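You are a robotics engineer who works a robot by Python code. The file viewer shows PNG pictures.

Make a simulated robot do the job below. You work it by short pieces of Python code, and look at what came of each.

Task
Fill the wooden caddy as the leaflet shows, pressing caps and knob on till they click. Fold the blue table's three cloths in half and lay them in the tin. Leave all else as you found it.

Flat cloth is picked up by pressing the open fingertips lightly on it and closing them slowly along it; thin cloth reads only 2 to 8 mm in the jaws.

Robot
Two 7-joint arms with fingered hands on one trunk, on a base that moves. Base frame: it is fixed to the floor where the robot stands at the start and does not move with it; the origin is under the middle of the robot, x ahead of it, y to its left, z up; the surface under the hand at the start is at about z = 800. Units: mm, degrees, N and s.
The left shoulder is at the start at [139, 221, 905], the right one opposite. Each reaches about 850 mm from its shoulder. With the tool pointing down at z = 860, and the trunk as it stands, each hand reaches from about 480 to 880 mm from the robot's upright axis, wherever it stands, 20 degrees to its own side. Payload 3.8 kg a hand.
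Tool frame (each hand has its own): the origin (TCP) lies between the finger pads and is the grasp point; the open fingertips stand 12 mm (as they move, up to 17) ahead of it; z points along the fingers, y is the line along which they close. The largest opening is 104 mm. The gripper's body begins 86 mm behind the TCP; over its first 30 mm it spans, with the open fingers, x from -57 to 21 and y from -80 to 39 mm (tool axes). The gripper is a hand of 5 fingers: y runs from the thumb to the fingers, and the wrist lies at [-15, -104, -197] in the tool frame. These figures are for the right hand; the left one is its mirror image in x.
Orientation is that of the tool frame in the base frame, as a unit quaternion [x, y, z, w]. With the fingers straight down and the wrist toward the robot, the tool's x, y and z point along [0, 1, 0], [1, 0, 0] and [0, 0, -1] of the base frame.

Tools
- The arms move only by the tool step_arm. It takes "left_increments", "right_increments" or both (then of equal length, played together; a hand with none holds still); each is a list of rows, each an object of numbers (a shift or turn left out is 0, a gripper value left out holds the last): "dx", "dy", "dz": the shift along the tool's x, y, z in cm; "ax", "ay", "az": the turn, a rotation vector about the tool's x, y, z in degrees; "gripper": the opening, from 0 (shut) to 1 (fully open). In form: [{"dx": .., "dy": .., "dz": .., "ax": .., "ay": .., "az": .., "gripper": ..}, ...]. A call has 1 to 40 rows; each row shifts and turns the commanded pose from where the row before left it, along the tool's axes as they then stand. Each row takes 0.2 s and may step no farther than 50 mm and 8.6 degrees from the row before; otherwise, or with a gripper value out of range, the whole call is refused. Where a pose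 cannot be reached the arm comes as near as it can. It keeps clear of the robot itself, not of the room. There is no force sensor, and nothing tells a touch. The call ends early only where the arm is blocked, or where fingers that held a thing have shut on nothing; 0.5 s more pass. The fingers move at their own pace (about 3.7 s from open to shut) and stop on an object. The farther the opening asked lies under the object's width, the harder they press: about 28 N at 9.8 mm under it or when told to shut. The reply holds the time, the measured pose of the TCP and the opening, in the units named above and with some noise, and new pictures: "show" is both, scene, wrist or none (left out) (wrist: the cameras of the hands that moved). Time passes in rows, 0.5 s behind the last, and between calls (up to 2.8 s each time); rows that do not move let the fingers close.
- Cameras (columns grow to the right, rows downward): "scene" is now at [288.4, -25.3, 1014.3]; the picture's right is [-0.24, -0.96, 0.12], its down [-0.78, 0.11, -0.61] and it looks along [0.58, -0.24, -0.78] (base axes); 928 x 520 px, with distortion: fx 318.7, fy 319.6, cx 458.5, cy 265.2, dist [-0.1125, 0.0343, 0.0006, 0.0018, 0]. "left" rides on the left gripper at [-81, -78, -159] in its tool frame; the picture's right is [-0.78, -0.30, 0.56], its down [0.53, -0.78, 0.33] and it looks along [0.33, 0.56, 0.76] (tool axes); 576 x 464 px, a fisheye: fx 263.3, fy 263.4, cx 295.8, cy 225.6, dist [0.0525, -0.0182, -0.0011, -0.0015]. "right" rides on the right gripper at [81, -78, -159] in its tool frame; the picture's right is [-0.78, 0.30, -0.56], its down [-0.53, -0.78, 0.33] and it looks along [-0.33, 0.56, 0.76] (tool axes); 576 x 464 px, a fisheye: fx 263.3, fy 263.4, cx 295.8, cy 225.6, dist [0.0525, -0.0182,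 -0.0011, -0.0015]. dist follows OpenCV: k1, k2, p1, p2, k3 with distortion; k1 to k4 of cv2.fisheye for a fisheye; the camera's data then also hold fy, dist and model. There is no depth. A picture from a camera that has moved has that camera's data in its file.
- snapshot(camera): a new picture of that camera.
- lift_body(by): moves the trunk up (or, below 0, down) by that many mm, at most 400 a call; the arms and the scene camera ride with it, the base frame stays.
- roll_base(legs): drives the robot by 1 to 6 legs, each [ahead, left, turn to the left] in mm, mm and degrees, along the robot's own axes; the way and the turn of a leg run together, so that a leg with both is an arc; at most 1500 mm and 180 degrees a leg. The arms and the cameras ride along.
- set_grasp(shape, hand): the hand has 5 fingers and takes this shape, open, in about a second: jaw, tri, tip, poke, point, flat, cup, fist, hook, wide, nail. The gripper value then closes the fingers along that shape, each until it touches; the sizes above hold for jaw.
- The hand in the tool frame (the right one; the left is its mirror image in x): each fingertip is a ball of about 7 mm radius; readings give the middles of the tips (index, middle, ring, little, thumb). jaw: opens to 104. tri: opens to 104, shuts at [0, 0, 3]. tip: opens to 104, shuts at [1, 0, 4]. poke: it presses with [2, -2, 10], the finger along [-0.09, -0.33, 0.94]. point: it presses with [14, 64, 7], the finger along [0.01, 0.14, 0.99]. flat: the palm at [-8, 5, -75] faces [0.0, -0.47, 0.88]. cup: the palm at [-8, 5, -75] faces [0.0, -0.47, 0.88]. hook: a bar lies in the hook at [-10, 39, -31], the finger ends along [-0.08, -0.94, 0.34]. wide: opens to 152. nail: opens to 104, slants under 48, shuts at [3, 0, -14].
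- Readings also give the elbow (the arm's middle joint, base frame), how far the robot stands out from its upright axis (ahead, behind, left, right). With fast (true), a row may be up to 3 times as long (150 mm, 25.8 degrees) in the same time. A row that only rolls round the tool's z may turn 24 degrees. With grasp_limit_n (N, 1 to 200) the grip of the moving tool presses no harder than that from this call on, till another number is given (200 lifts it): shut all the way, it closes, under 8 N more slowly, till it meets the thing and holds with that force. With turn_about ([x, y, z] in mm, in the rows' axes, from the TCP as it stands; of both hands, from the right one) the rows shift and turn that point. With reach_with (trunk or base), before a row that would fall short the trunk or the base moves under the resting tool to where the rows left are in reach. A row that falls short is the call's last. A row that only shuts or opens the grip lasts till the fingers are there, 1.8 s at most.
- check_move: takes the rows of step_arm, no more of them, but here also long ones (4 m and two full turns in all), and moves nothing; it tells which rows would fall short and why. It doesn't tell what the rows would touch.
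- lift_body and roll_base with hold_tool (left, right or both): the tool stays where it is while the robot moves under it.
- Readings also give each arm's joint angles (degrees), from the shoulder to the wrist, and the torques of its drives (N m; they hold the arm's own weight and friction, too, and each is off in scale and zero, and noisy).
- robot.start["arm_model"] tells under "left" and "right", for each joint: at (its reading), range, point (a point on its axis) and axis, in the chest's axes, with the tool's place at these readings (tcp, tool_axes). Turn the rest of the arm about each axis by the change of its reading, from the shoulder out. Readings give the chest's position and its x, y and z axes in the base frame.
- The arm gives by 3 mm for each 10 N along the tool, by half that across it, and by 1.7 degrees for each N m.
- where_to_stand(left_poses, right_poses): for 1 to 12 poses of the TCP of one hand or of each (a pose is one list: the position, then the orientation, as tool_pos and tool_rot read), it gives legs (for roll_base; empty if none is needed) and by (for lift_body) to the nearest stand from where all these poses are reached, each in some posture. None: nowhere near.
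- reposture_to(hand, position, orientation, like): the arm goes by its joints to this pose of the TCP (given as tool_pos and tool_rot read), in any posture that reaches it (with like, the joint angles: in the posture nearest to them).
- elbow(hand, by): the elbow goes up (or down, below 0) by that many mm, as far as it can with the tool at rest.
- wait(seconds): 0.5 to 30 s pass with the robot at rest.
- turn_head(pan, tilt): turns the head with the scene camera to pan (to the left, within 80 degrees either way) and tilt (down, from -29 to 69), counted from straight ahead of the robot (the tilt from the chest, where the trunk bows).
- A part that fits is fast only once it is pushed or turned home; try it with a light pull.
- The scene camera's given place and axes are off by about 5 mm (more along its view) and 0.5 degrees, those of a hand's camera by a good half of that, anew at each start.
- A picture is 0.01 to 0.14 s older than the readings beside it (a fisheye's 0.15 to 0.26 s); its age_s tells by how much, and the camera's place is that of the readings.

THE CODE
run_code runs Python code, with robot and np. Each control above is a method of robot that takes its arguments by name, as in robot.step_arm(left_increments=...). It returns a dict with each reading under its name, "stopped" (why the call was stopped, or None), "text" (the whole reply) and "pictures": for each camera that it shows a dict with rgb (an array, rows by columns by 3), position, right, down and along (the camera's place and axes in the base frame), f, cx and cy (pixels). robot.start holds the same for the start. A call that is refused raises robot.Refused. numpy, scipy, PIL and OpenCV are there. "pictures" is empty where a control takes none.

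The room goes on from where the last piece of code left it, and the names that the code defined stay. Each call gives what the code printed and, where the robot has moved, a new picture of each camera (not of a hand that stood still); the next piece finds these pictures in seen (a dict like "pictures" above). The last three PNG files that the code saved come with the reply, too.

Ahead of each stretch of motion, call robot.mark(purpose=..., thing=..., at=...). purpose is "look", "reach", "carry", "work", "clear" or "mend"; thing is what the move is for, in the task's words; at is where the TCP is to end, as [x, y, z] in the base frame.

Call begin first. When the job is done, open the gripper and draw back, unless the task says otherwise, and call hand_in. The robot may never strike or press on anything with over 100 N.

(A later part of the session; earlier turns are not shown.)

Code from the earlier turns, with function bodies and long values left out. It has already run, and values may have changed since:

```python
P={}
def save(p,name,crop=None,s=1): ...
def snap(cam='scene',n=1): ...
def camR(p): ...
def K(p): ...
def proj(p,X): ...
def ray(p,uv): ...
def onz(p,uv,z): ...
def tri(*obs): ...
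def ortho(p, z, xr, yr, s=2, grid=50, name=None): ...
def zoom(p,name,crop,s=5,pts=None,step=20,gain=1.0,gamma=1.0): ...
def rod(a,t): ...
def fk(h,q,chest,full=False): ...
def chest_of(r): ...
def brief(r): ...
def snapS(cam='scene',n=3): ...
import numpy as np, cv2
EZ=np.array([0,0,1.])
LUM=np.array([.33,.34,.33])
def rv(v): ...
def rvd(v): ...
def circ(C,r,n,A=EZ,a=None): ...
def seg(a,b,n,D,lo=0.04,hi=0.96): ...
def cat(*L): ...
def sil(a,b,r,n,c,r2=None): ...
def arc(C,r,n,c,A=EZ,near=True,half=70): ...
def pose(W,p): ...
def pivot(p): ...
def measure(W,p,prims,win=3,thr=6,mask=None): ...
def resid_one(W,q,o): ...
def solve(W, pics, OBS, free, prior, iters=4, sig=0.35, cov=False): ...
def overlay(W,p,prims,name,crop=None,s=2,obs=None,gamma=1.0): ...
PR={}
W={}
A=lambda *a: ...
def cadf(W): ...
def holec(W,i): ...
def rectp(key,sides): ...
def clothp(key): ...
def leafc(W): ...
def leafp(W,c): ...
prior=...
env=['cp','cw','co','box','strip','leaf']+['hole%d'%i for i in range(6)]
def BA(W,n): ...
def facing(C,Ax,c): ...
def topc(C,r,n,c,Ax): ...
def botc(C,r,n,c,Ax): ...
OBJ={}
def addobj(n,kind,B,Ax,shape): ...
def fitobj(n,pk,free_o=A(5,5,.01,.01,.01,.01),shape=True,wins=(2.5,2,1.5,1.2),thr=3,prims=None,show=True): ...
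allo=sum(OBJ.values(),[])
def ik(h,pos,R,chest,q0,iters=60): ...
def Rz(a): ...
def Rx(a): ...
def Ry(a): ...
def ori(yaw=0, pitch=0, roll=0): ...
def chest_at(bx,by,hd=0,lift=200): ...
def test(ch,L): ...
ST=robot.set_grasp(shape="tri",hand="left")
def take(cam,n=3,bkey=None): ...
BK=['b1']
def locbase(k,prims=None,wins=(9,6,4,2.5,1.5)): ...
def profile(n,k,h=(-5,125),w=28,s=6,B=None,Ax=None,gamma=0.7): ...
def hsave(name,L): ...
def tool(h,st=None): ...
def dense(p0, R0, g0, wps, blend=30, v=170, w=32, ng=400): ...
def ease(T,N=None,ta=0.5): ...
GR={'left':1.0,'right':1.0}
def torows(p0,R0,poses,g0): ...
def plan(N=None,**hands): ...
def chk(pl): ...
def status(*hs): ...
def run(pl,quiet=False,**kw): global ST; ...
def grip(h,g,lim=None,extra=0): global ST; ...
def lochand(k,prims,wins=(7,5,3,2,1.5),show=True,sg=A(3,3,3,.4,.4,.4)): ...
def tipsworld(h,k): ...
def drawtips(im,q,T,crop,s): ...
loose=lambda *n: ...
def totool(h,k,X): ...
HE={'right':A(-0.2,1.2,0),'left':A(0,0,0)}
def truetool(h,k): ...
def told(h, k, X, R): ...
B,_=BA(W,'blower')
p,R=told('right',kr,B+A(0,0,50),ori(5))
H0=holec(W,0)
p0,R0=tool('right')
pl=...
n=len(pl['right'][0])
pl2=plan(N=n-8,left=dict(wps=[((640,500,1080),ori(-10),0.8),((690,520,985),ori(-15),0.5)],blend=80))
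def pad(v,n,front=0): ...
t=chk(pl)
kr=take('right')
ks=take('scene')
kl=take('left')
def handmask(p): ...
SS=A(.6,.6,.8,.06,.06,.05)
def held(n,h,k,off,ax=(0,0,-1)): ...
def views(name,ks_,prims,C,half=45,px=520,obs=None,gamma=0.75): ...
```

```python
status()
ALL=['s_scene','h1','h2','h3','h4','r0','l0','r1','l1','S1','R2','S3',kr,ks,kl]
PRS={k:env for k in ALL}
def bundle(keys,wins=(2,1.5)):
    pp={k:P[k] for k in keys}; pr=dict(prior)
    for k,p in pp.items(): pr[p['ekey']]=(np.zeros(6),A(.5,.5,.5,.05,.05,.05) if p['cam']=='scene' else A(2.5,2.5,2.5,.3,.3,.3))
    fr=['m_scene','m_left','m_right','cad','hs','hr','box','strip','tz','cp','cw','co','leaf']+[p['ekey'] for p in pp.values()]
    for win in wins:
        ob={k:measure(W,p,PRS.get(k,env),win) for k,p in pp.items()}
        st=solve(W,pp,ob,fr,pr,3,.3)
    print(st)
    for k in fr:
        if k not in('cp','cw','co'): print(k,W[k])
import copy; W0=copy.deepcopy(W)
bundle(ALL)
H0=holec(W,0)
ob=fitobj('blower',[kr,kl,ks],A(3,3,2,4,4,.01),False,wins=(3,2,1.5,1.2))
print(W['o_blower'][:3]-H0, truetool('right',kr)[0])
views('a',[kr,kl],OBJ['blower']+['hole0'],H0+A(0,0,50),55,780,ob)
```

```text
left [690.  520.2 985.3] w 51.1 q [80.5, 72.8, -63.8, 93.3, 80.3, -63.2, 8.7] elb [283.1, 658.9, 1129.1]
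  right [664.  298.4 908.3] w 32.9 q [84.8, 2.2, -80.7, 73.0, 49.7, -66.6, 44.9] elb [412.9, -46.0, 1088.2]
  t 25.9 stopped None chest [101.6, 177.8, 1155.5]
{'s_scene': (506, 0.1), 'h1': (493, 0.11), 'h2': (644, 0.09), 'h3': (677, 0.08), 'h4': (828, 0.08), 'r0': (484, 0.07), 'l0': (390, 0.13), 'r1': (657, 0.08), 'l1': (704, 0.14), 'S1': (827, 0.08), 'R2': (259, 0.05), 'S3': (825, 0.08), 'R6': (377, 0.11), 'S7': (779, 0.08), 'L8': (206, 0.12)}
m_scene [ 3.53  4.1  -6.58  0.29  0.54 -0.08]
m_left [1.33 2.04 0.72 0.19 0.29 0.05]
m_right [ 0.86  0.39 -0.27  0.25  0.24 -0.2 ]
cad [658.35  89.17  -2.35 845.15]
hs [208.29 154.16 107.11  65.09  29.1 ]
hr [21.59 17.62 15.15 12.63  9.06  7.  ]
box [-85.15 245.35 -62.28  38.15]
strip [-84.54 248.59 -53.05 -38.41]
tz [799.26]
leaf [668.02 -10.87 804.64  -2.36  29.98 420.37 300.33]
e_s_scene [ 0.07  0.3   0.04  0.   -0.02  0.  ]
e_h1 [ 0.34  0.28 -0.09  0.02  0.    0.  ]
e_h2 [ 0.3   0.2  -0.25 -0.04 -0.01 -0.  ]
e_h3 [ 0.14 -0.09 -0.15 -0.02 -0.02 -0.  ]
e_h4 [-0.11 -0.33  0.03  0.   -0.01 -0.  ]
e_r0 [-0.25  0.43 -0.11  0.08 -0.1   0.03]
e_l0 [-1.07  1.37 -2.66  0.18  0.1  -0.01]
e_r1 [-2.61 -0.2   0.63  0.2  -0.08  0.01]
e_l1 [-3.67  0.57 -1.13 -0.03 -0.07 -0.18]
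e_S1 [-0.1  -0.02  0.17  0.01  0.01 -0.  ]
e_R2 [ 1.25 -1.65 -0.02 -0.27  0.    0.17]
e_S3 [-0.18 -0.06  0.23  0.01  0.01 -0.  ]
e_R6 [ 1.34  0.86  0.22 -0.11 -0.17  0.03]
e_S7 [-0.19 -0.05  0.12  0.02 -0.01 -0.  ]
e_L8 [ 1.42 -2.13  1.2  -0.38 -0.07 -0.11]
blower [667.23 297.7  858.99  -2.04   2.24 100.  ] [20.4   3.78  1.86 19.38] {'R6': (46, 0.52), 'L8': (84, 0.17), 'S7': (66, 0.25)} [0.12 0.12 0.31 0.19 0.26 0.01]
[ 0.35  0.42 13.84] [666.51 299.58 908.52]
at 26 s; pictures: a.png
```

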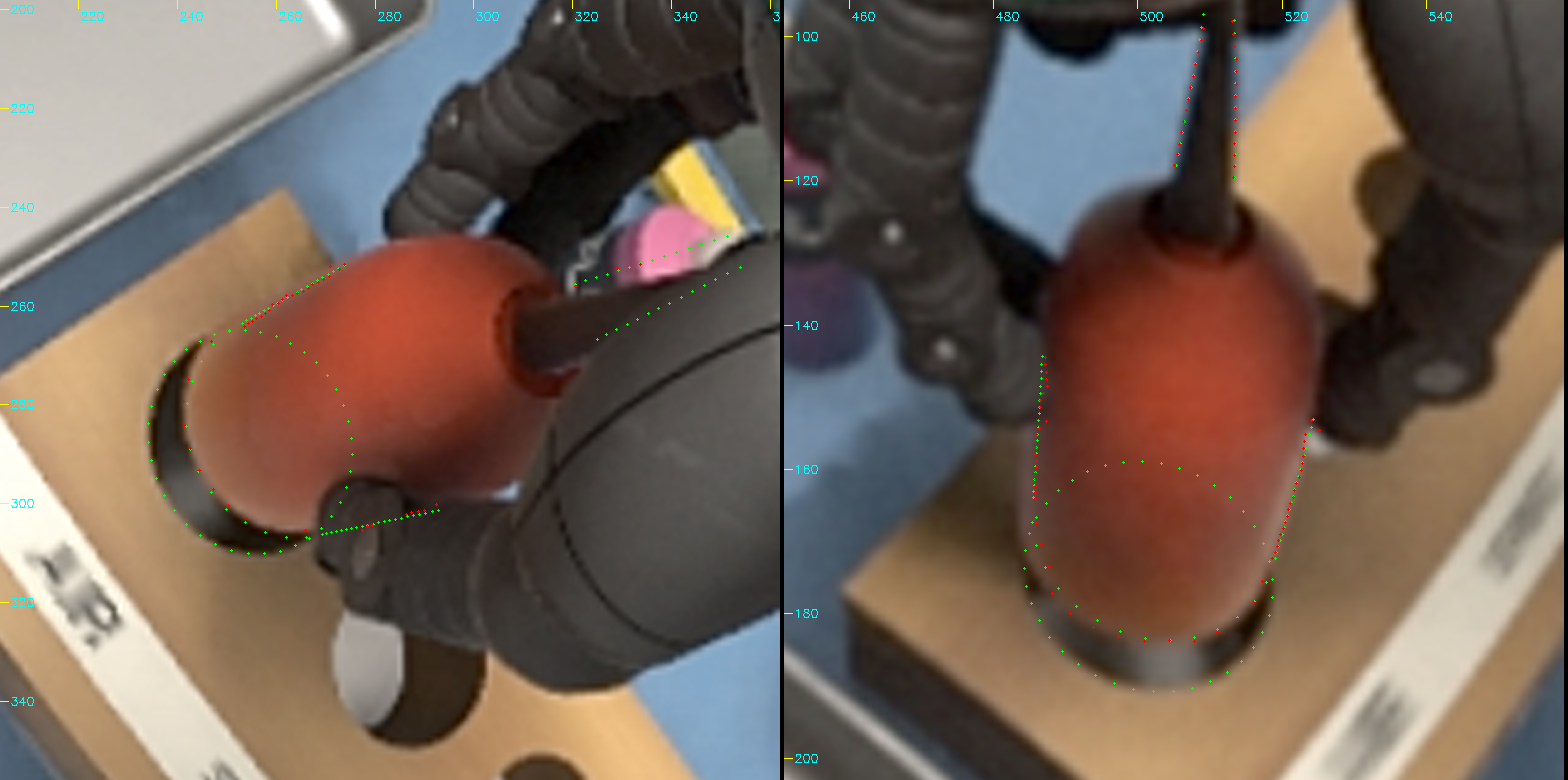

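```python
TZ=W['tz'][0]; CZ=W['cad'][3]
FIT=dict(green=['s_scene','h4','r0','r1','S1','R2'],pink=['s_scene','h2','h3','h4','r0','r1','S1'],swabs=['s_scene','h1','h4','r1','R2','S1'],orange=['h4','r0','r1','l1','R2','S1'],white=['r0','l0','r1','l1','h3','h4','S1','R6'],knob=['s_scene','h1','h4','r0','l0','R2'],pcap=['s_scene','h1','h2','r0','l0','h3','R2'],gcap=['r0','r1','l1','R6'],post=['s_scene','h1','h2','h3','r0','l0','R2'])
# bottles have a chamfered foot
for n in('green','pink','swabs'):
    PR[n+'_bot']=((lambda W,c,n=n:(lambda B,X:botc(B+2.5*X,W['s_'+n][0],14,c,X))(*BA(W,n))),['o_'+n,'s_'+n],None)
W['s_green'][4:]=(6.5,81)
for n,pk in FIT.items():
    W['o_'+n][2]=CZ if n=='post' else TZ; fitobj(n,pk)
qr,qs=pose(W,P['R2']),pose(W,P['S3']); T=tipsworld('right','R2'); d=[]
for i,(a,b) in enumerate([((295.7,226.2),(703.6,262.4)),((311.7,237.2),(713.3,260.5)),((269,322.3),(742.6,304))]):
    X,er=tri((qr,a),(qs,b)); d.append((X-T[[0,1,4][i]])@ori(5))
print(np.array(d)); HE['right']=np.median(d,0)
PR['blower_noz']=((lambda W,c:(lambda B,X:cat(sil(B+X*80,B+X*92,4.35,8,c,3.5),arc(B+X*77.3,4.5,10,c,X),sil(B+X*96,B+X*112,3.2,6,c,2.1)))(*BA(W,'blower'))),['o_blower','s_blower'],None)
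P[kr]['mask']=None
ob=fitobj('blower',[kr,kl,ks],A(3,3,2,4,4,.01),False,wins=(3,2,1.5,1.2))
print(W['o_blower'][:3]-H0, truetool('right',kr)[0])
views('a',[kr,kl],OBJ['blower']+['hole0'],H0+A(0,0,50),55,780,ob)
```

```text
green [ 371.91 -271.29  799.26   -0.     -0.    100.  ] [17.01 74.75 37.54 66.55  6.21 82.48] {'s_scene': (120, 0.18), 'h4': (120, 0.11), 'r0': (113, 0.22), 'r1': (121, 0.28), 'S1': (121, 0.13), 'R2': (115, 0.23)} [0.03 0.07 0.01 0.01 0.01 0.01]
pink [765.11 265.12 799.26  -0.    -0.   100.  ] [14.12 69.78 37.77 61.62  4.83 75.72] {'s_scene': (99, 0.15), 'h2': (107, 0.13), 'h3': (121, 0.2), 'h4': (112, 0.15), 'r0': (121, 0.15), 'r1': (117, 0.15), 'S1': (121, 0.16)} [0.14 0.08 0.01 0.01 0.01 0.01]
swabs [ 415.55 -373.59  799.26    0.      0.    100.  ] [11.96 81.77] {'s_scene': (55, 0.18), 'h1': (61, 0.22), 'h4': (71, 0.13), 'r1': (41, 0.26), 'R2': (57, 0.18), 'S1': (72, 0.19)} [0.06 0.14 0.01 0.01 0.01 0.01]
orange [ 553.23 -340.37  799.26   -0.      0.    100.  ] [28.85 17.97 12.56] {'h4': (83, 0.11), 'r0': (85, 0.11), 'r1': (86, 0.14), 'l1': (84, 0.15), 'R2': (22, 0.13), 'S1': (84, 0.11)} [0.11 0.13 0.01 0.01 0.01 0.01]
white [782.06  98.57 799.26  -0.    -0.   100.  ] [25.09 13.84 12.39] {'r0': (85, 0.11), 'l0': (81, 0.14), 'r1': (86, 0.12), 'l1': (86, 0.16), 'h3': (85, 0.09), 'h4': (83, 0.1), 'S1': (85, 0.11), 'R6': (86, 0.17)} [0.11 0.06 0.01 0.01 0.01 0.01]
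knob [ 527.56 -182.56  799.26   -0.      0.    100.  ] [15.81 16.84] {'s_scene': (62, 0.08), 'h1': (62, 0.12), 'h4': (62, 0.1), 'r0': (62, 0.12), 'l0': (62, 0.12), 'R2': (62, 0.09)} [0.08 0.06 0.01 0.01 0.01 0.01]
pcap [610.54 -31.15 799.26  -0.    -0.   100.  ] [ 8.69 21.59] {'s_scene': (50, 0.13), 'h1': (50, 0.15), 'h2': (50, 0.17), 'r0': (50, 0.15), 'l0': (49, 0.14), 'h3': (50, 0.09), 'R2': (50, 0.07)} [0.1  0.04 0.01 0.01 0.01 0.01]
gcap [731.75  28.27 799.26  -0.    -0.   100.  ] [10.24 20.79] {'r0': (49, 0.17), 'r1': (50, 0.1), 'l1': (50, 0.21), 'R6': (45, 0.14)} [0.13 0.11 0.01 0.01 0.01 0.01]
post [656.65  41.18 845.15  -0.    -0.   100.  ] [11.88 33.    5.15] {'s_scene': (48, 0.11), 'h1': (47, 0.1), 'h2': (47, 0.1), 'h3': (48, 0.06), 'r0': (48, 0.07), 'l0': (46, 0.1), 'R2': (46, 0.07)} [0.11 0.04 0.01 0.01 0.01 0.01]
[[-1.34  3.49  0.93]
 [-0.47  2.63 -1.35]
 [-1.17  2.78  1.44]]
blower [667.2  297.95 858.6   -1.6    0.93 100.  ] [20.4   3.78  1.86 19.38] {'R6': (70, 0.42), 'L8': (89, 0.21), 'S7': (70, 0.22)} [0.11 0.1  0.18 0.17 0.17 0.01]
[ 0.32  0.67 13.45] [668.35 299.37 907.6 ]
at 26 s; pictures: a.png
```

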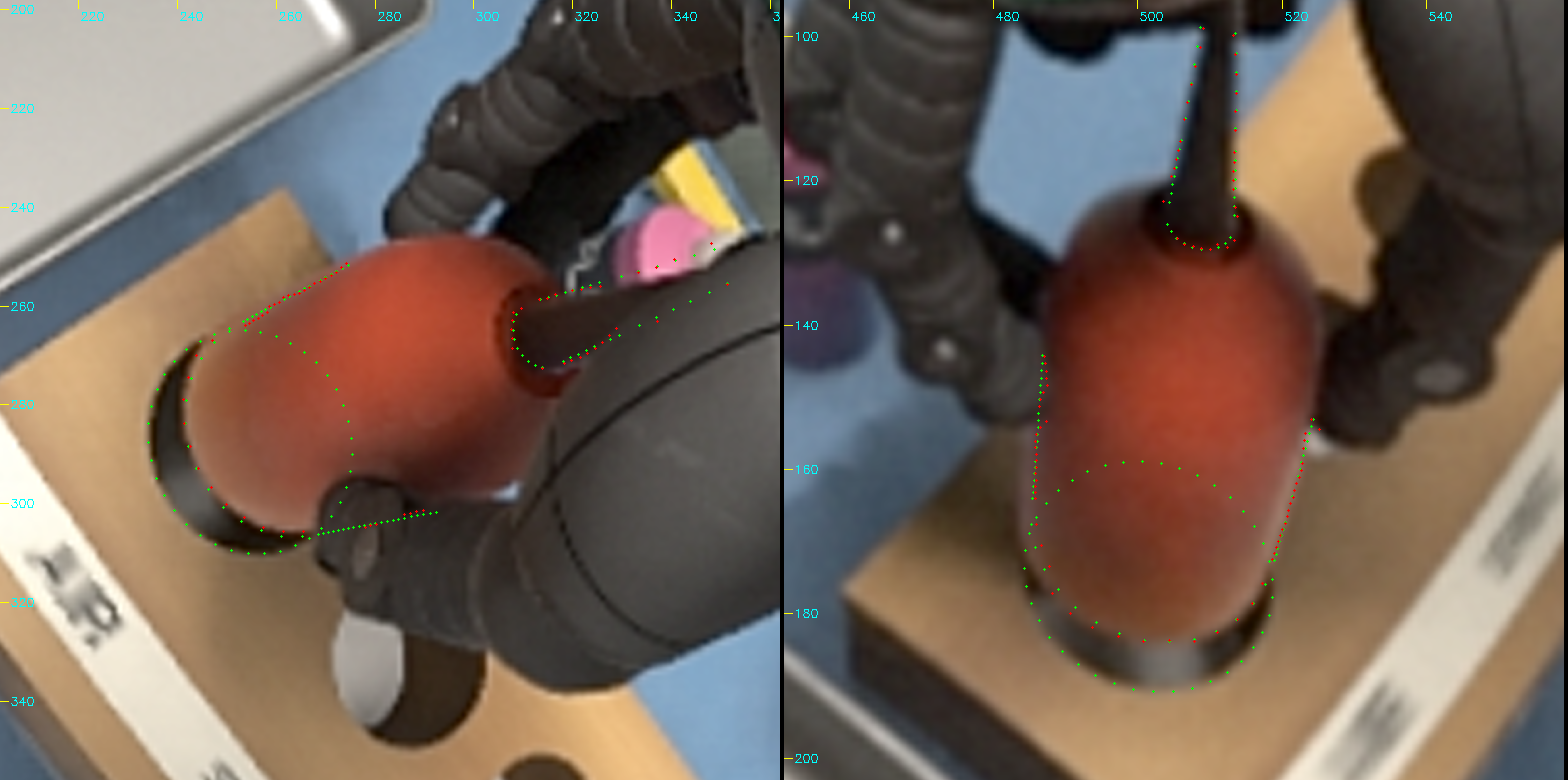

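```python
def rotto(a,b):
    a=a/np.linalg.norm(a); b=b/np.linalg.norm(b); v=np.cross(a,b); s=np.linalg.norm(v)
    return np.eye(3) if s<1e-9 else rod(v,np.arctan2(s,a@b))
def align(n,h,tgt,ax=EZ):
    B,Ax=BA(W,n); p,R=tool(h); Rc=rotto(Ax,ax)
    return A(*tgt)+Rc@(p-B),Rc@R
p,R=align('blower','right',H0+A(0,0,4))
run(plan(right=dict(wps=[(p,R),(p+A(0,0,-40),R)],blend=3,v=[20,40])))
print(ST['right_joint torques'],ST['right_fingertips'])
kr=take('right'); kl=take('left')
zoom(P[kr],'a',(180,180,400,380),4)
```

```text
right miss [-0.98  0.63  3.5 ] [-0.33  0.04  0.1 ]
  right [663.5 297.9 862.4] w 32.9 q [80.5, 1.5, -82.2, 70.1, 47.2, -62.6, 44.6] elb [407.2, -42.0, 1065.9]
  t 28.3 stopped None chest [100.8, 177.6, 1155.6]
[11.37, -0.38, 3.43, 1.04, -0.05, 0.05, 0.02] [[8.0, 22.0, 4.3], [-8.4, 22.7, 4.3], [-25.3, -3.8, -66.0], [-37.6, -6.5, -71.4], [0.3, -27.0, 2.8]]
at 28 s; pictures: scene, right, a.png
```

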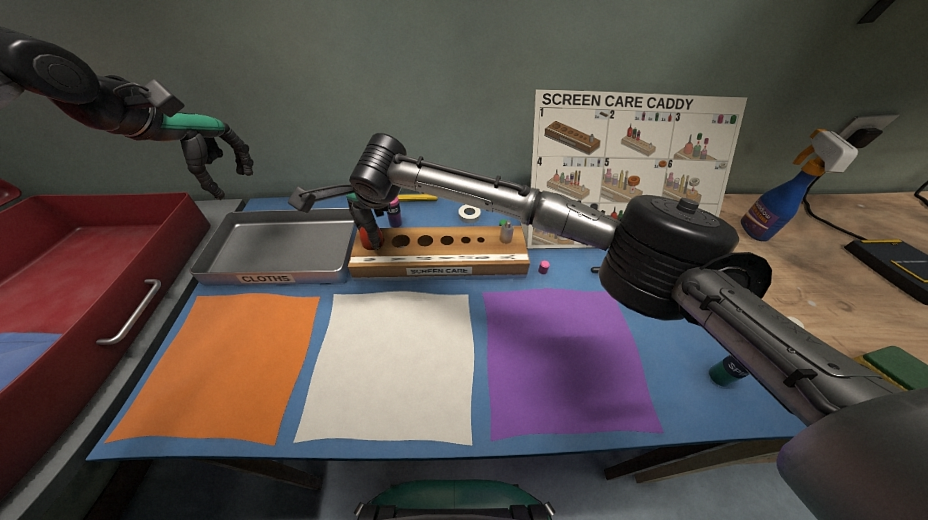

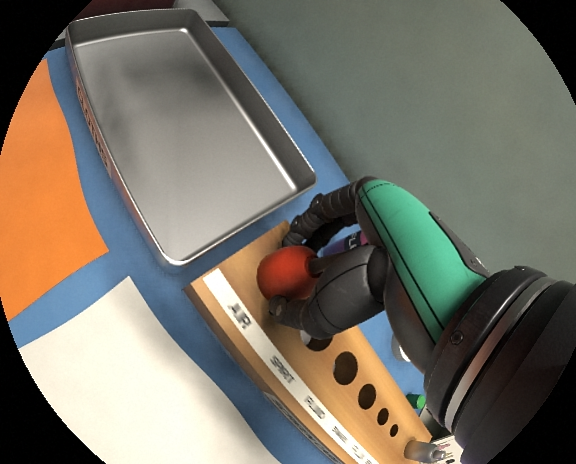

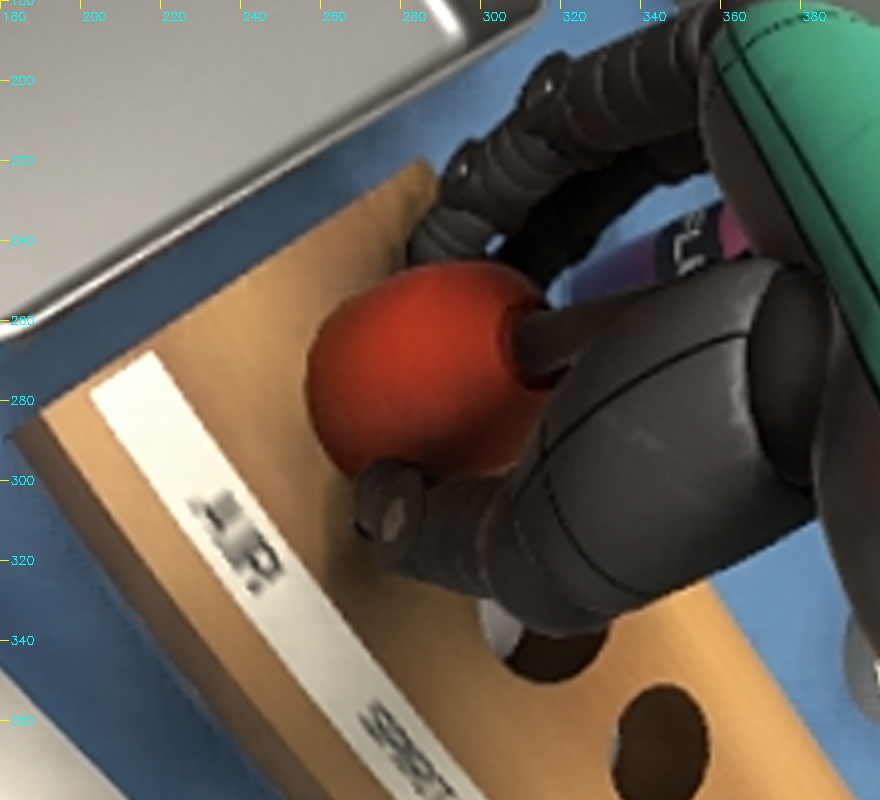

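```python
def mk(cam,prims=None,**kw):
    k=take(cam)
    if cam=='scene': lochand(k,prims or env,sg=SS,**kw)
    else: lochand(k,prims or env,**kw)
    return k
lochand(kr,env+loose('post')); lochand(kl,env); P[kr]['mask']=None
held('blower','right',kr,(0,-2.5,50))
fitobj('blower',[kr,kl],A(2,2,3,3,3,.01),False,prims=['blower_noz'],wins=(3,2,1.5))
print(truetool('right',kr)[0])
W['fl']=np.full(6,812.)
for i in range(6):
    PR['floor%d'%i]=((lambda W,c,i=i: arc(np.r_[holec(W,i)[:2],W['fl'][i]],W['hr'][i],16,c,EZ,False,40)),['fl'],LUM)
kl2=kl
pp={k:P[k] for k in('l1','r1','R6')}
for win in(4,2,1.5):
    ob={k:measure(W,p,['floor%d'%i for i in (range(4) if k!='R6' else (1,2))],win) for k,p in pp.items()}
    print(solve(W,pp,ob,['fl'],{},3),W['fl'])
views('a',[kr,kl],OBJ['blower']+['hole0'],H0+A(0,0,30),55,700)
```

```text
R9 e [ 1.49  0.8   0.07 -0.07 -0.21  0.05] {'R9': (380, 0.14)} sd [0.1  0.08 0.22 0.07 0.12 0.03]
L10 e [ 1.3  -1.85  1.67 -0.49 -0.13 -0.11] {'L10': (194, 0.11)} sd [0.68 0.44 0.52 0.12 0.2  0.05]
blower [665.93 299.94 811.14   1.15  -2.33  99.99] [20.4   3.78  1.86 19.38] {'R9': (32, 0.37), 'L10': (26, 0.14)} [1.13 0.88 0.43 1.18 0.97 0.01]
[667.99 298.82 861.51]
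{'l1': (62, 0.17), 'r1': (64, 0.1), 'R6': (32, 0.17)} [814.27 814.04 813.89 814.92 812.   812.  ]
{'l1': (61, 0.17), 'r1': (64, 0.1), 'R6': (30, 0.15)} [814.24 814.06 813.87 814.83 812.   812.  ]
{'l1': (61, 0.17), 'r1': (64, 0.1), 'R6': (30, 0.15)} [814.25 814.06 813.87 814.83 812.   812.  ]
at 28 s; pictures: a.png
```

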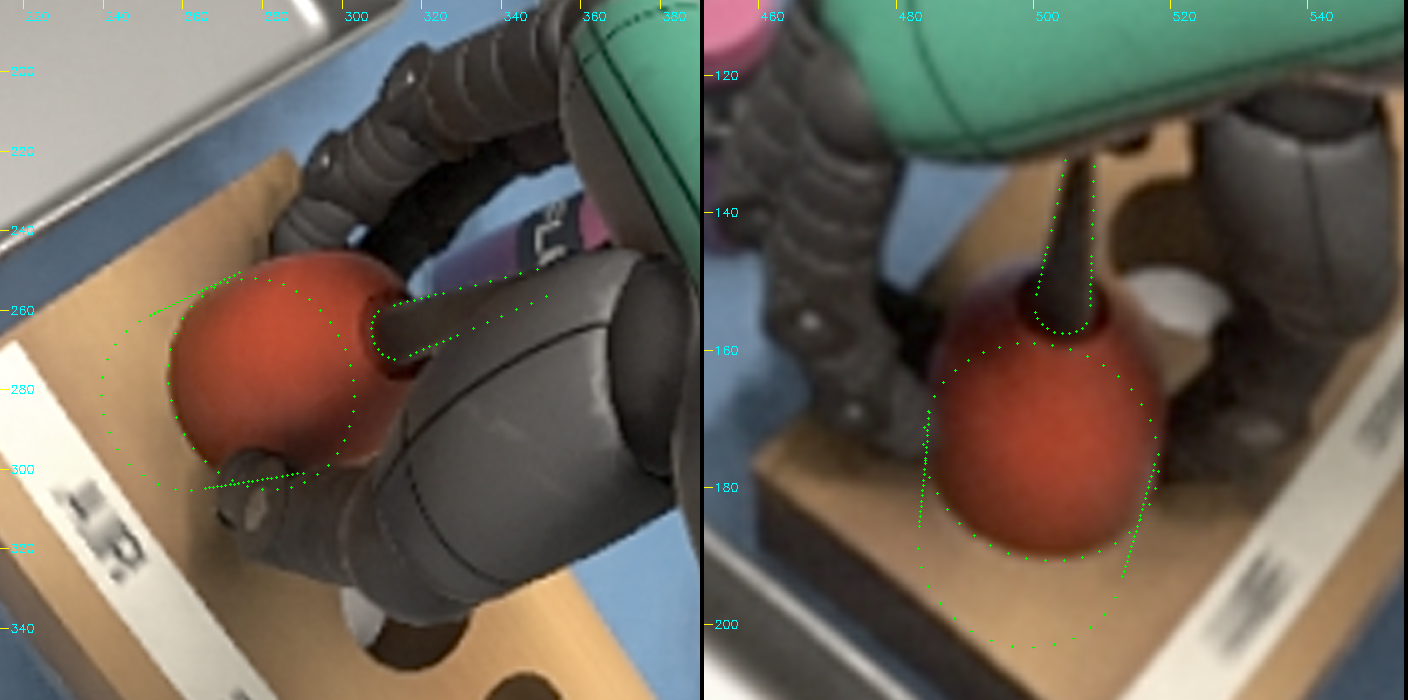

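```python
def totool(h,k,X):
    p,R=truetool(h,k); return (X-p)@R
q6,q8=pose(W,P['R6']),pose(W,P['L8'])
for nm,a,b in [('PIP',(317,202),(466,127)),('DIP',(295.5,222.5),(473,143.5)),('IP',(278,310.5),(542,147))]:
    X,er=tri((q6,a),(q8,b)); print('33',nm,totool('right','R6',X),er)
qr,qs=pose(W,P['R2']),pose(W,P['S3'])
for nm,a,b in [('DIP disc',(301.5,209.5),(703,253.5)),('PIP disc',(320.5,194),(711,242)),('thumb IP disc',(273,324.5),(751.5,299))]:
    X,er=tri((qr,a),(qs,b)); print('64',nm,totool('right','R2',X),er)
def onplane(h,kh,k,uv,x):
    p,R=truetool(h,kh); q=pose(W,P[k]); o=(q['position']-p)@R; v=ray(q,uv)@R
    return o+v*((x-o[0])/v[:,0])[:,None]
print('104 discs',onplane('right','r0','h1',[(646,113),(628,148)],13),onplane('right','r0','h1',[(815,151)],10))
print('curled',onplane('right','R2','S3',[(742,249.5),(755,262)],-25))
def toolview(h,kh,k,x=0,yr=(-170,90),zr=(-240,30),s=3.2,gamma=0.6):
    p,R=truetool(h,kh); q=pose(W,P[k]); ys=np.arange(yr[0],yr[1],1/s); zs=np.arange(zr[0],zr[1],1/s); YY,ZZ=np.meshgrid(ys,zs)
    uv=proj(q,p+np.c_[np.full(YY.size,x),YY.ravel(),ZZ.ravel()]@R.T).astype(np.float32)
    im=cv2.remap(q['rgb'],uv[:,0].reshape(YY.shape),uv[:,1].reshape(YY.shape),cv2.INTER_CUBIC); im=(255*(im/255.)**gamma).astype(np.uint8)
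    for y in range(-160,90,20):
        cv2.putText(im,str(y),(int((y-yr[0])*s)-10,12),0,0.4,(0,255,255),1)
        for z in range(-240,30,20): cv2.circle(im,(int((y-yr[0])*s),int((z-zr[0])*s)),1,(255,255,0),-1); cv2.putText(im,str(z),(2,int((z-zr[0])*s)+4),0,0.4,(0,255,255),1)
    return im
hsave('a',[toolview('right','R2','S3'),toolview('right','R6','L8')])
```

```text
33 PIP [ 18.46  36.01 -38.4 ] [[0.2, -0.0], [0.0, 0.2]]
33 DIP [ 16.7   30.35 -12.66] [[0.3, -0.0], [0.1, 0.2]]
33 IP [  8.42 -37.27 -17.66] [[0.2, -0.0], [0.0, 0.1]]
64 DIP disc [ 15.26  45.88 -11.08] [[0.2, -0.2], [-0.0, 0.1]]
64 PIP disc [ 16.56  47.21 -35.8 ] [[0.0, -0.0], [-0.0, 0.0]]
64 thumb IP disc [  8.83 -46.6  -18.47] [[0.0, -0.2], [0.1, 0.1]]
104 discs [[ 13.    46.4  -39.69]
 [ 13.    55.21 -15.44]] [[ 10.   -54.63 -20.01]]
curled [[-25.    26.91 -34.43]
 [-25.     1.14 -35.44]]
at 28 s; pictures: a.png
```

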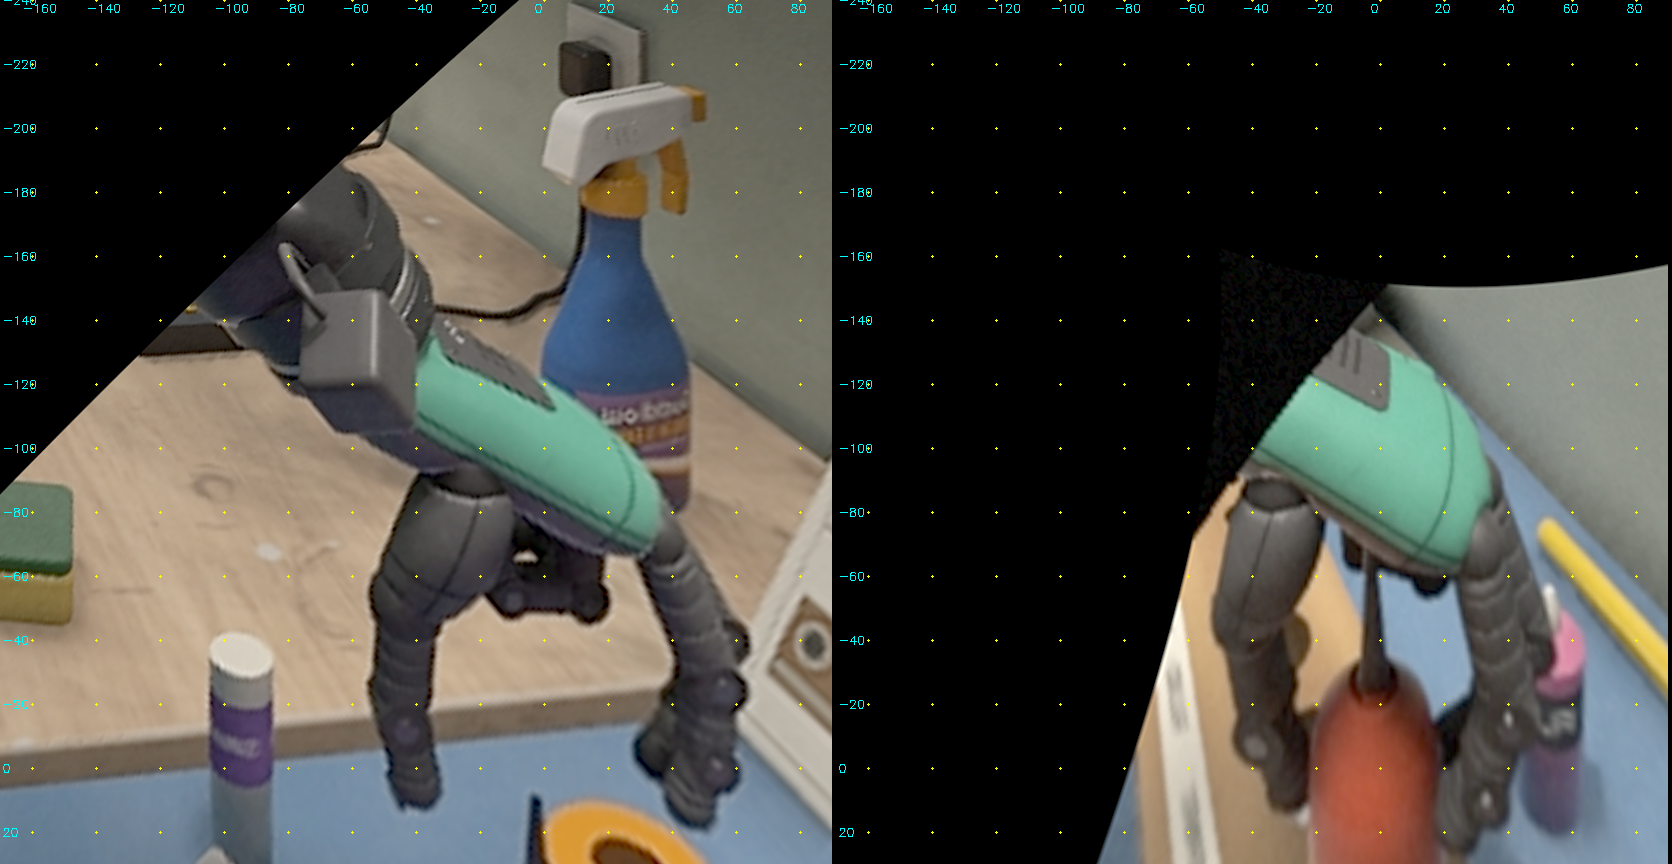

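```python
def lin(w,ws,L): return np.array([np.interp(w,ws,[l[i] for l in L]) for i in range(3)])
def handsph(h,w,shape='tri'):
    ws=[0,33,64,104]; out=[]
    def ch(name,pts,rs):
        for a,b,ra,rb in zip(pts[:-1],pts[1:],rs[:-1],rs[1:]):
            a=A(*a); b=A(*b); n=max(2,int(np.linalg.norm(b-a)/5)+1)
            for t in np.linspace(0,1,n): out.append((name,a+(b-a)*t,ra+(rb-ra)*t))
    pip=lin(w,ws,[(10,24,-37),(10,36,-38),(9,47,-36),(8,48,-39)]); dip=lin(w,ws,[(9,14,-12),(9,30,-13),(8.5,46,-11),(7,55,-15)])
    ty=w/2+7
    ch('index',[(10,26,-80),pip,dip,(8.4,ty,4)],[9,8.5,7.5,6.5])
    if shape in('tri','jaw'): ch('middle',[(-9,28,-81),pip+A(-18,4,-1),dip+A(-17.5,2,0),(-8.5,ty,4.2)],[9,8.5,7.5,6.5])
    else: ch('middle',[(-9,28,-81),(-9,30,-36),(-9,2,-36),(-9,-7,-55)],[9,8,7.5,6.5])
    if shape=='jaw':
        ch('ring',[(-28,26,-83),pip+A(-37,2,-3),dip+A(-36.5,1,-3),(-28,ty+1,0)],[9,8.5,7.5,6.5]); ch('little',[(-46,20,-88),pip+A(-55,-3,-16),dip+A(-53,-1,-21),(-43,ty,-16)],[8,8,7,6.5])
    else:
        ch('ring',[(-28,26,-83),(-26,27,-37),(-25,1,-37),(-24,-7,-58)],[9,7.5,7,6.5]); ch('little',[(-46,20,-88),(-43,18,-47),(-40,-3,-47),(-36,-8,-63)],[8,7.5,7,6.5])
    ch('thumb',[(6,-28,-82),lin(w,ws,[(3,-38,-52),(3,-41,-52),(3,-42,-52),(3,-45,-53)]),lin(w,ws,[(0,-24,-18),(0,-37,-18),(0,-46.6,-18),(0,-55,-20)]),(0.3,-(w/2+8.5),2.8)],[16,12.5,9,7.3])
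    for x in(8,-8,-26,-44): ch('palm',[(x,24,-86),(x*0.8-3,-45,-118)],[13,15])
    ch('wrist',[(-15,-52,-130),(-15,-71,-153),(-15,-104,-197)],[33,36,42])
    ch('cam',[(20,-75,-155),(70,-85,-168)],[8,8]); out.append(('cam',A(86,-86,-170),27))
    C=np.array([o[1] for o in out])
    if h=='left': C=C*A(-1,1,1)
    return [o[0] for o in out],C,np.array([o[2] for o in out])
def sd_box(X,o,Rm,lo,hi):
    L=(X-o)@Rm; d=np.maximum(A(*lo)-L,L-A(*hi)); return np.linalg.norm(np.maximum(d,0),axis=1)+np.minimum(d.max(1),0)
def sd_cyl(X,B,Ax,r,h0,h1):
    t=(X-B)@Ax; rr=np.linalg.norm(X-B-t[:,None]*Ax,axis=1); d=np.c_[rr-r,np.maximum(h0-t,t-h1)]
    return np.linalg.norm(np.maximum(d,0),axis=1)+np.minimum(d.max(1),0)
SH=dict(blower=[(20.5,0,62),(13,62,78),(4,78,119)],green=[(17,0,77),(10,77,82),(6.5,82,96)],pink=[(14.1,0,72),(9,72,77),(5,77,92)],swabs=[(12,0,82)],orange=[(29,0,18)],white=[(25,0,14)],knob=[(16,0,19)],pcap=[(8.7,0,23)],gcap=[(10.3,0,23)],post=[(12,0,33),(5.2,33,46)],flux=[(8.3,0,104),(4,104,117)],brush=[(6.4,0,126)])
def sdall(X,ex=()):
    D={}; o,u,v=cadf(W); b=W['box']
    D['table']=np.where((X[:,0]>270)&(X[:,1]>-430),X[:,2]-TZ,99)
    D['caddy']=sd_box(X,o,np.c_[u,v,EZ],(b[0],b[2],-50),(b[1]+5,b[3],0))
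    a,_,_,_,lu,lw=leafc(W); ln=np.cross(lu,lw); D['leaflet']=sd_box(X,a,np.c_[lu,lw,ln],(0,0,-4),(420,300,0))
    D['wall']=889+(X[:,1]-230)*0.0413-X[:,0]
    D['tin']=np.maximum(sd_box(X,TIN[0],np.c_[u,v,EZ],(-TIN[1],-TIN[2],-50),(TIN[1],TIN[2],0)),-sd_box(X,TIN[0],np.c_[u,v,EZ],(3-TIN[1],3-TIN[2],-31),(TIN[1]-3,TIN[2]-3,50)))
    D['bench']=sd_box(X,A(0,0,0),np.eye(3),(220,-1500,0),(860,-415,822))
    D['toolbox']=sd_box(X,A(0,0,0),np.eye(3),(230,705,0),(900,1100,900))
    for n,L in SH.items():
        B,Ax=BA(W,n); D[n]=np.min([sd_cyl(X,B,Ax,*l) for l in L],0)
    return {k:v for k,v in D.items() if k not in ex}
TIN=(A(700,512,833),155,92)
SHAPE={'left':'tri','right':'tri'}
def clear(h,p,R,w,ex=(),shape=None):
    nm,C,r=handsph(h,w,shape or SHAPE[h]); X=p+C@R.T; D=sdall(X,ex)
    return {k:(round(float((d-r).min()),1),nm[int((d-r).argmin())]) for k,d in D.items()}
def clearpath(pl,ex=(),lim=25,wmin=0):
    for h,(rows,ps) in pl.items():
        best={}
        for i,(p,R,g) in enumerate(ps):
            for k,(d,nm) in clear(h,p,R,max(wmin,g*103),ex).items():
                if d<lim and(k not in best or d<best[k][0]): best[k]=(d,nm,i)
        print(' ',h,len(rows),'rows; near:',best)
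    if len(pl)==2 or True:
        n=len(next(iter(pl.values()))[1]); m=(1e9,0)
        for i in range(n):
            S=[]
            for h in('left','right'):
                p,R,g=pl[h][1][i] if h in pl else (*tool(h),GR[h]); nm,C,r=handsph(h,g*103,SHAPE[h]); S.append((p+C[::2]@R.T,r[::2]))
            d=(np.linalg.norm(S[0][0][:,None]-S[1][0][None],axis=2)-S[0][1][:,None]-S[1][1][None]).min()
            if d<m[0]: m=(round(float(d)),i)
        print('  hand-hand',m)
def both(a,b,delay_a=0,delay_b=0):
    (ha,va),(hb,vb)=list(a.items())[0],list(b.items())[0]
    n=max(len(va[0])+delay_a,len(vb[0])+delay_b); return {ha:pad(va,n,delay_a),hb:pad(vb,n,delay_b)}
def go(pl,ex=(),dry=False,wmin=0,**kw):
    clearpath(pl,ex,wmin=wmin); t=chk(pl)
    if 'every row is in reach' not in t: print(t); return False
    if dry: return True
    return run(pl,**kw)
FL=813.0
W['o_blower']=np.r_[H0[:2],FL,0,0,100.]
robot.mark(purpose="clear", thing="red air blower", at=[664,298,960])
grip('right',0.55)
pr_,Rr=tool('right'); Bg=BA(W,'green')[0]; Bp=BA(W,'pink')[0]
a=plan(right=dict(wps=[(pr_+A(0,0,105),None),((560,60,975),ori(15)),(Bg+A(0,0,150),ori(10)),(Bg+A(-3,2,112),None)],blend=[25,100,25],v=[130,230,230,100]))
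b=plan(left=dict(wps=[((750,330,985),ori(0)),(Bp+A(-1,1,165),None),(Bp+A(-1,1,112),None)],blend=[40,20],v=[170,170,100]))
pl=both(a,b,0,9); go(pl,dry=True)
```

```text
right width 57.0 [[8.6, 34.0, 4.2], [-8.5, 36.2, 4.3], [-25.2, -6.8, -55.3], [-37.1, -8.2, -62.5], [-0.6, -36.7, 3.6]] None
  right 22 rows; near: {'caddy': (6.8, 'middle', 0), 'blower': (6.0, 'middle', 0), 'green': (22.8, 'middle', 21)}
  left 22 rows; near: {}
  hand-hand (138, 4)
at 30 s; pictures: scene, right
```

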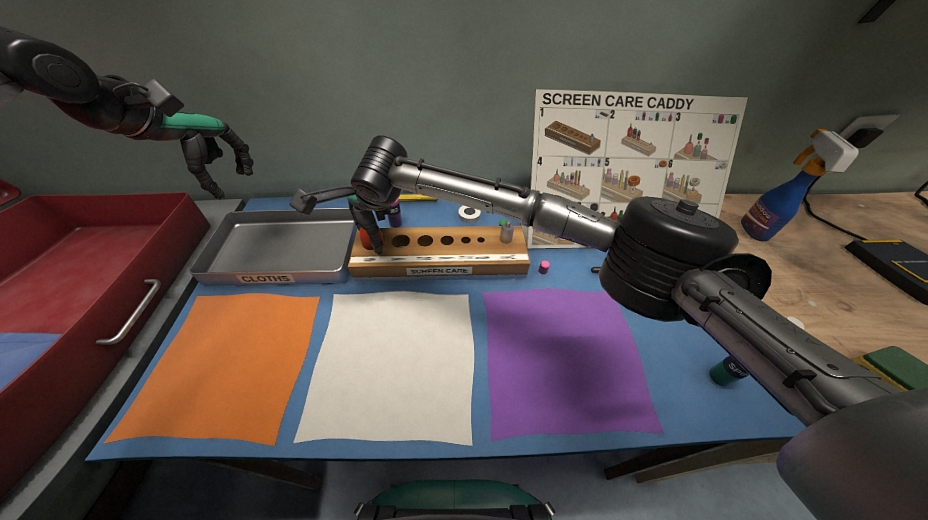

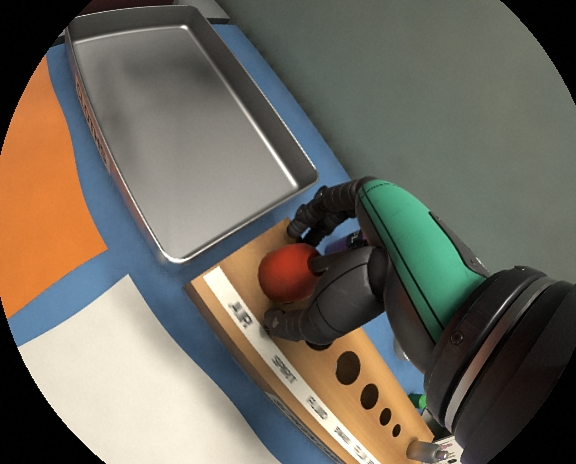

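```python
robot.mark(purpose="reach", thing="green and pink bottles", at=[372,-271,866])
run(pl)
kr=mk('right',env+loose('swabs','orange','knob','pcap','green')); kl=mk('left',env+loose('white','gcap','pink','post')); ks=mk('scene')
fitobj('blower',[kl,ks],A(1,1,3,2,2,.01),False,prims=['blower_noz'],wins=(2,1.5))
T=tipsworld('left',kl)
im=overlay(W,P[kl],env+allo,None,(160,130,440,400),4,gamma=0.7); hsave('a',[drawtips(im,pose(W,P[kl]),T,(160,130),4)])
im=overlay(W,P[ks],[],None,(320,110,460,270),6,gamma=0.6); hsave('b',[drawtips(im,pose(W,P[ks]),T,(320,110),6)])
print(proj(pose(W,P[kl]),T),proj(pose(W,P[ks]),T))
```

```text
right miss [ 1.59 -1.71 -2.76] [ 0.42 -0.21  0.55]
  left miss [-1.21 -0.62 -0.26] [ 0.16  0.   -0.49]
  right [ 370.5 -271.   908.5] w 57.0 q [80.0, 129.5, -88.5, 133.6, 100.3, -36.9, -16.3] elb [-43.8, -279.0, 1199.9]
  left [762.9 265.5 911. ] w 51.1 q [82.9, 31.5, -74.5, 78.5, 47.5, -70.5, 51.8] elb [419.8, 507.0, 1089.2]
  t 34.7 stopped None chest [101.2, 177.3, 1154.8]
R11 e [ 1.53 -1.93  0.16 -0.44 -0.    0.11] {'R11': (532, 0.12)} sd [0.11 0.12 0.3  0.04 0.05 0.03]
L12 e [ 0.17 -1.54  2.39 -0.38 -0.18 -0.11] {'L12': (509, 0.22)} sd [0.15 0.15 0.23 0.08 0.1  0.02]
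S13 e [-0.21 -0.07  0.23  0.01  0.01 -0.  ] {'S13': (806, 0.08)} sd [0.26 0.24 0.24 0.02 0.03 0.01]
blower [667.08 297.31 811.69  -0.58   0.3  100.  ] [20.4   3.78  1.86 19.38] {'L12': (38, 0.09), 'S13': (38, 0.1)} [0.49 0.72 0.33 0.53 0.8  0.01]
[[294.66 233.44]
 [278.88 244.95]
 [218.44 282.6 ]
 [197.15 289.42]
 [313.37 315.78]] [[393.45 173.07]
 [385.11 173.73]
 [369.6  158.75]
 [362.14 155.65]
 [386.25 192.91]]
at 35 s; pictures: scene, right, left, a.png, b.png
```

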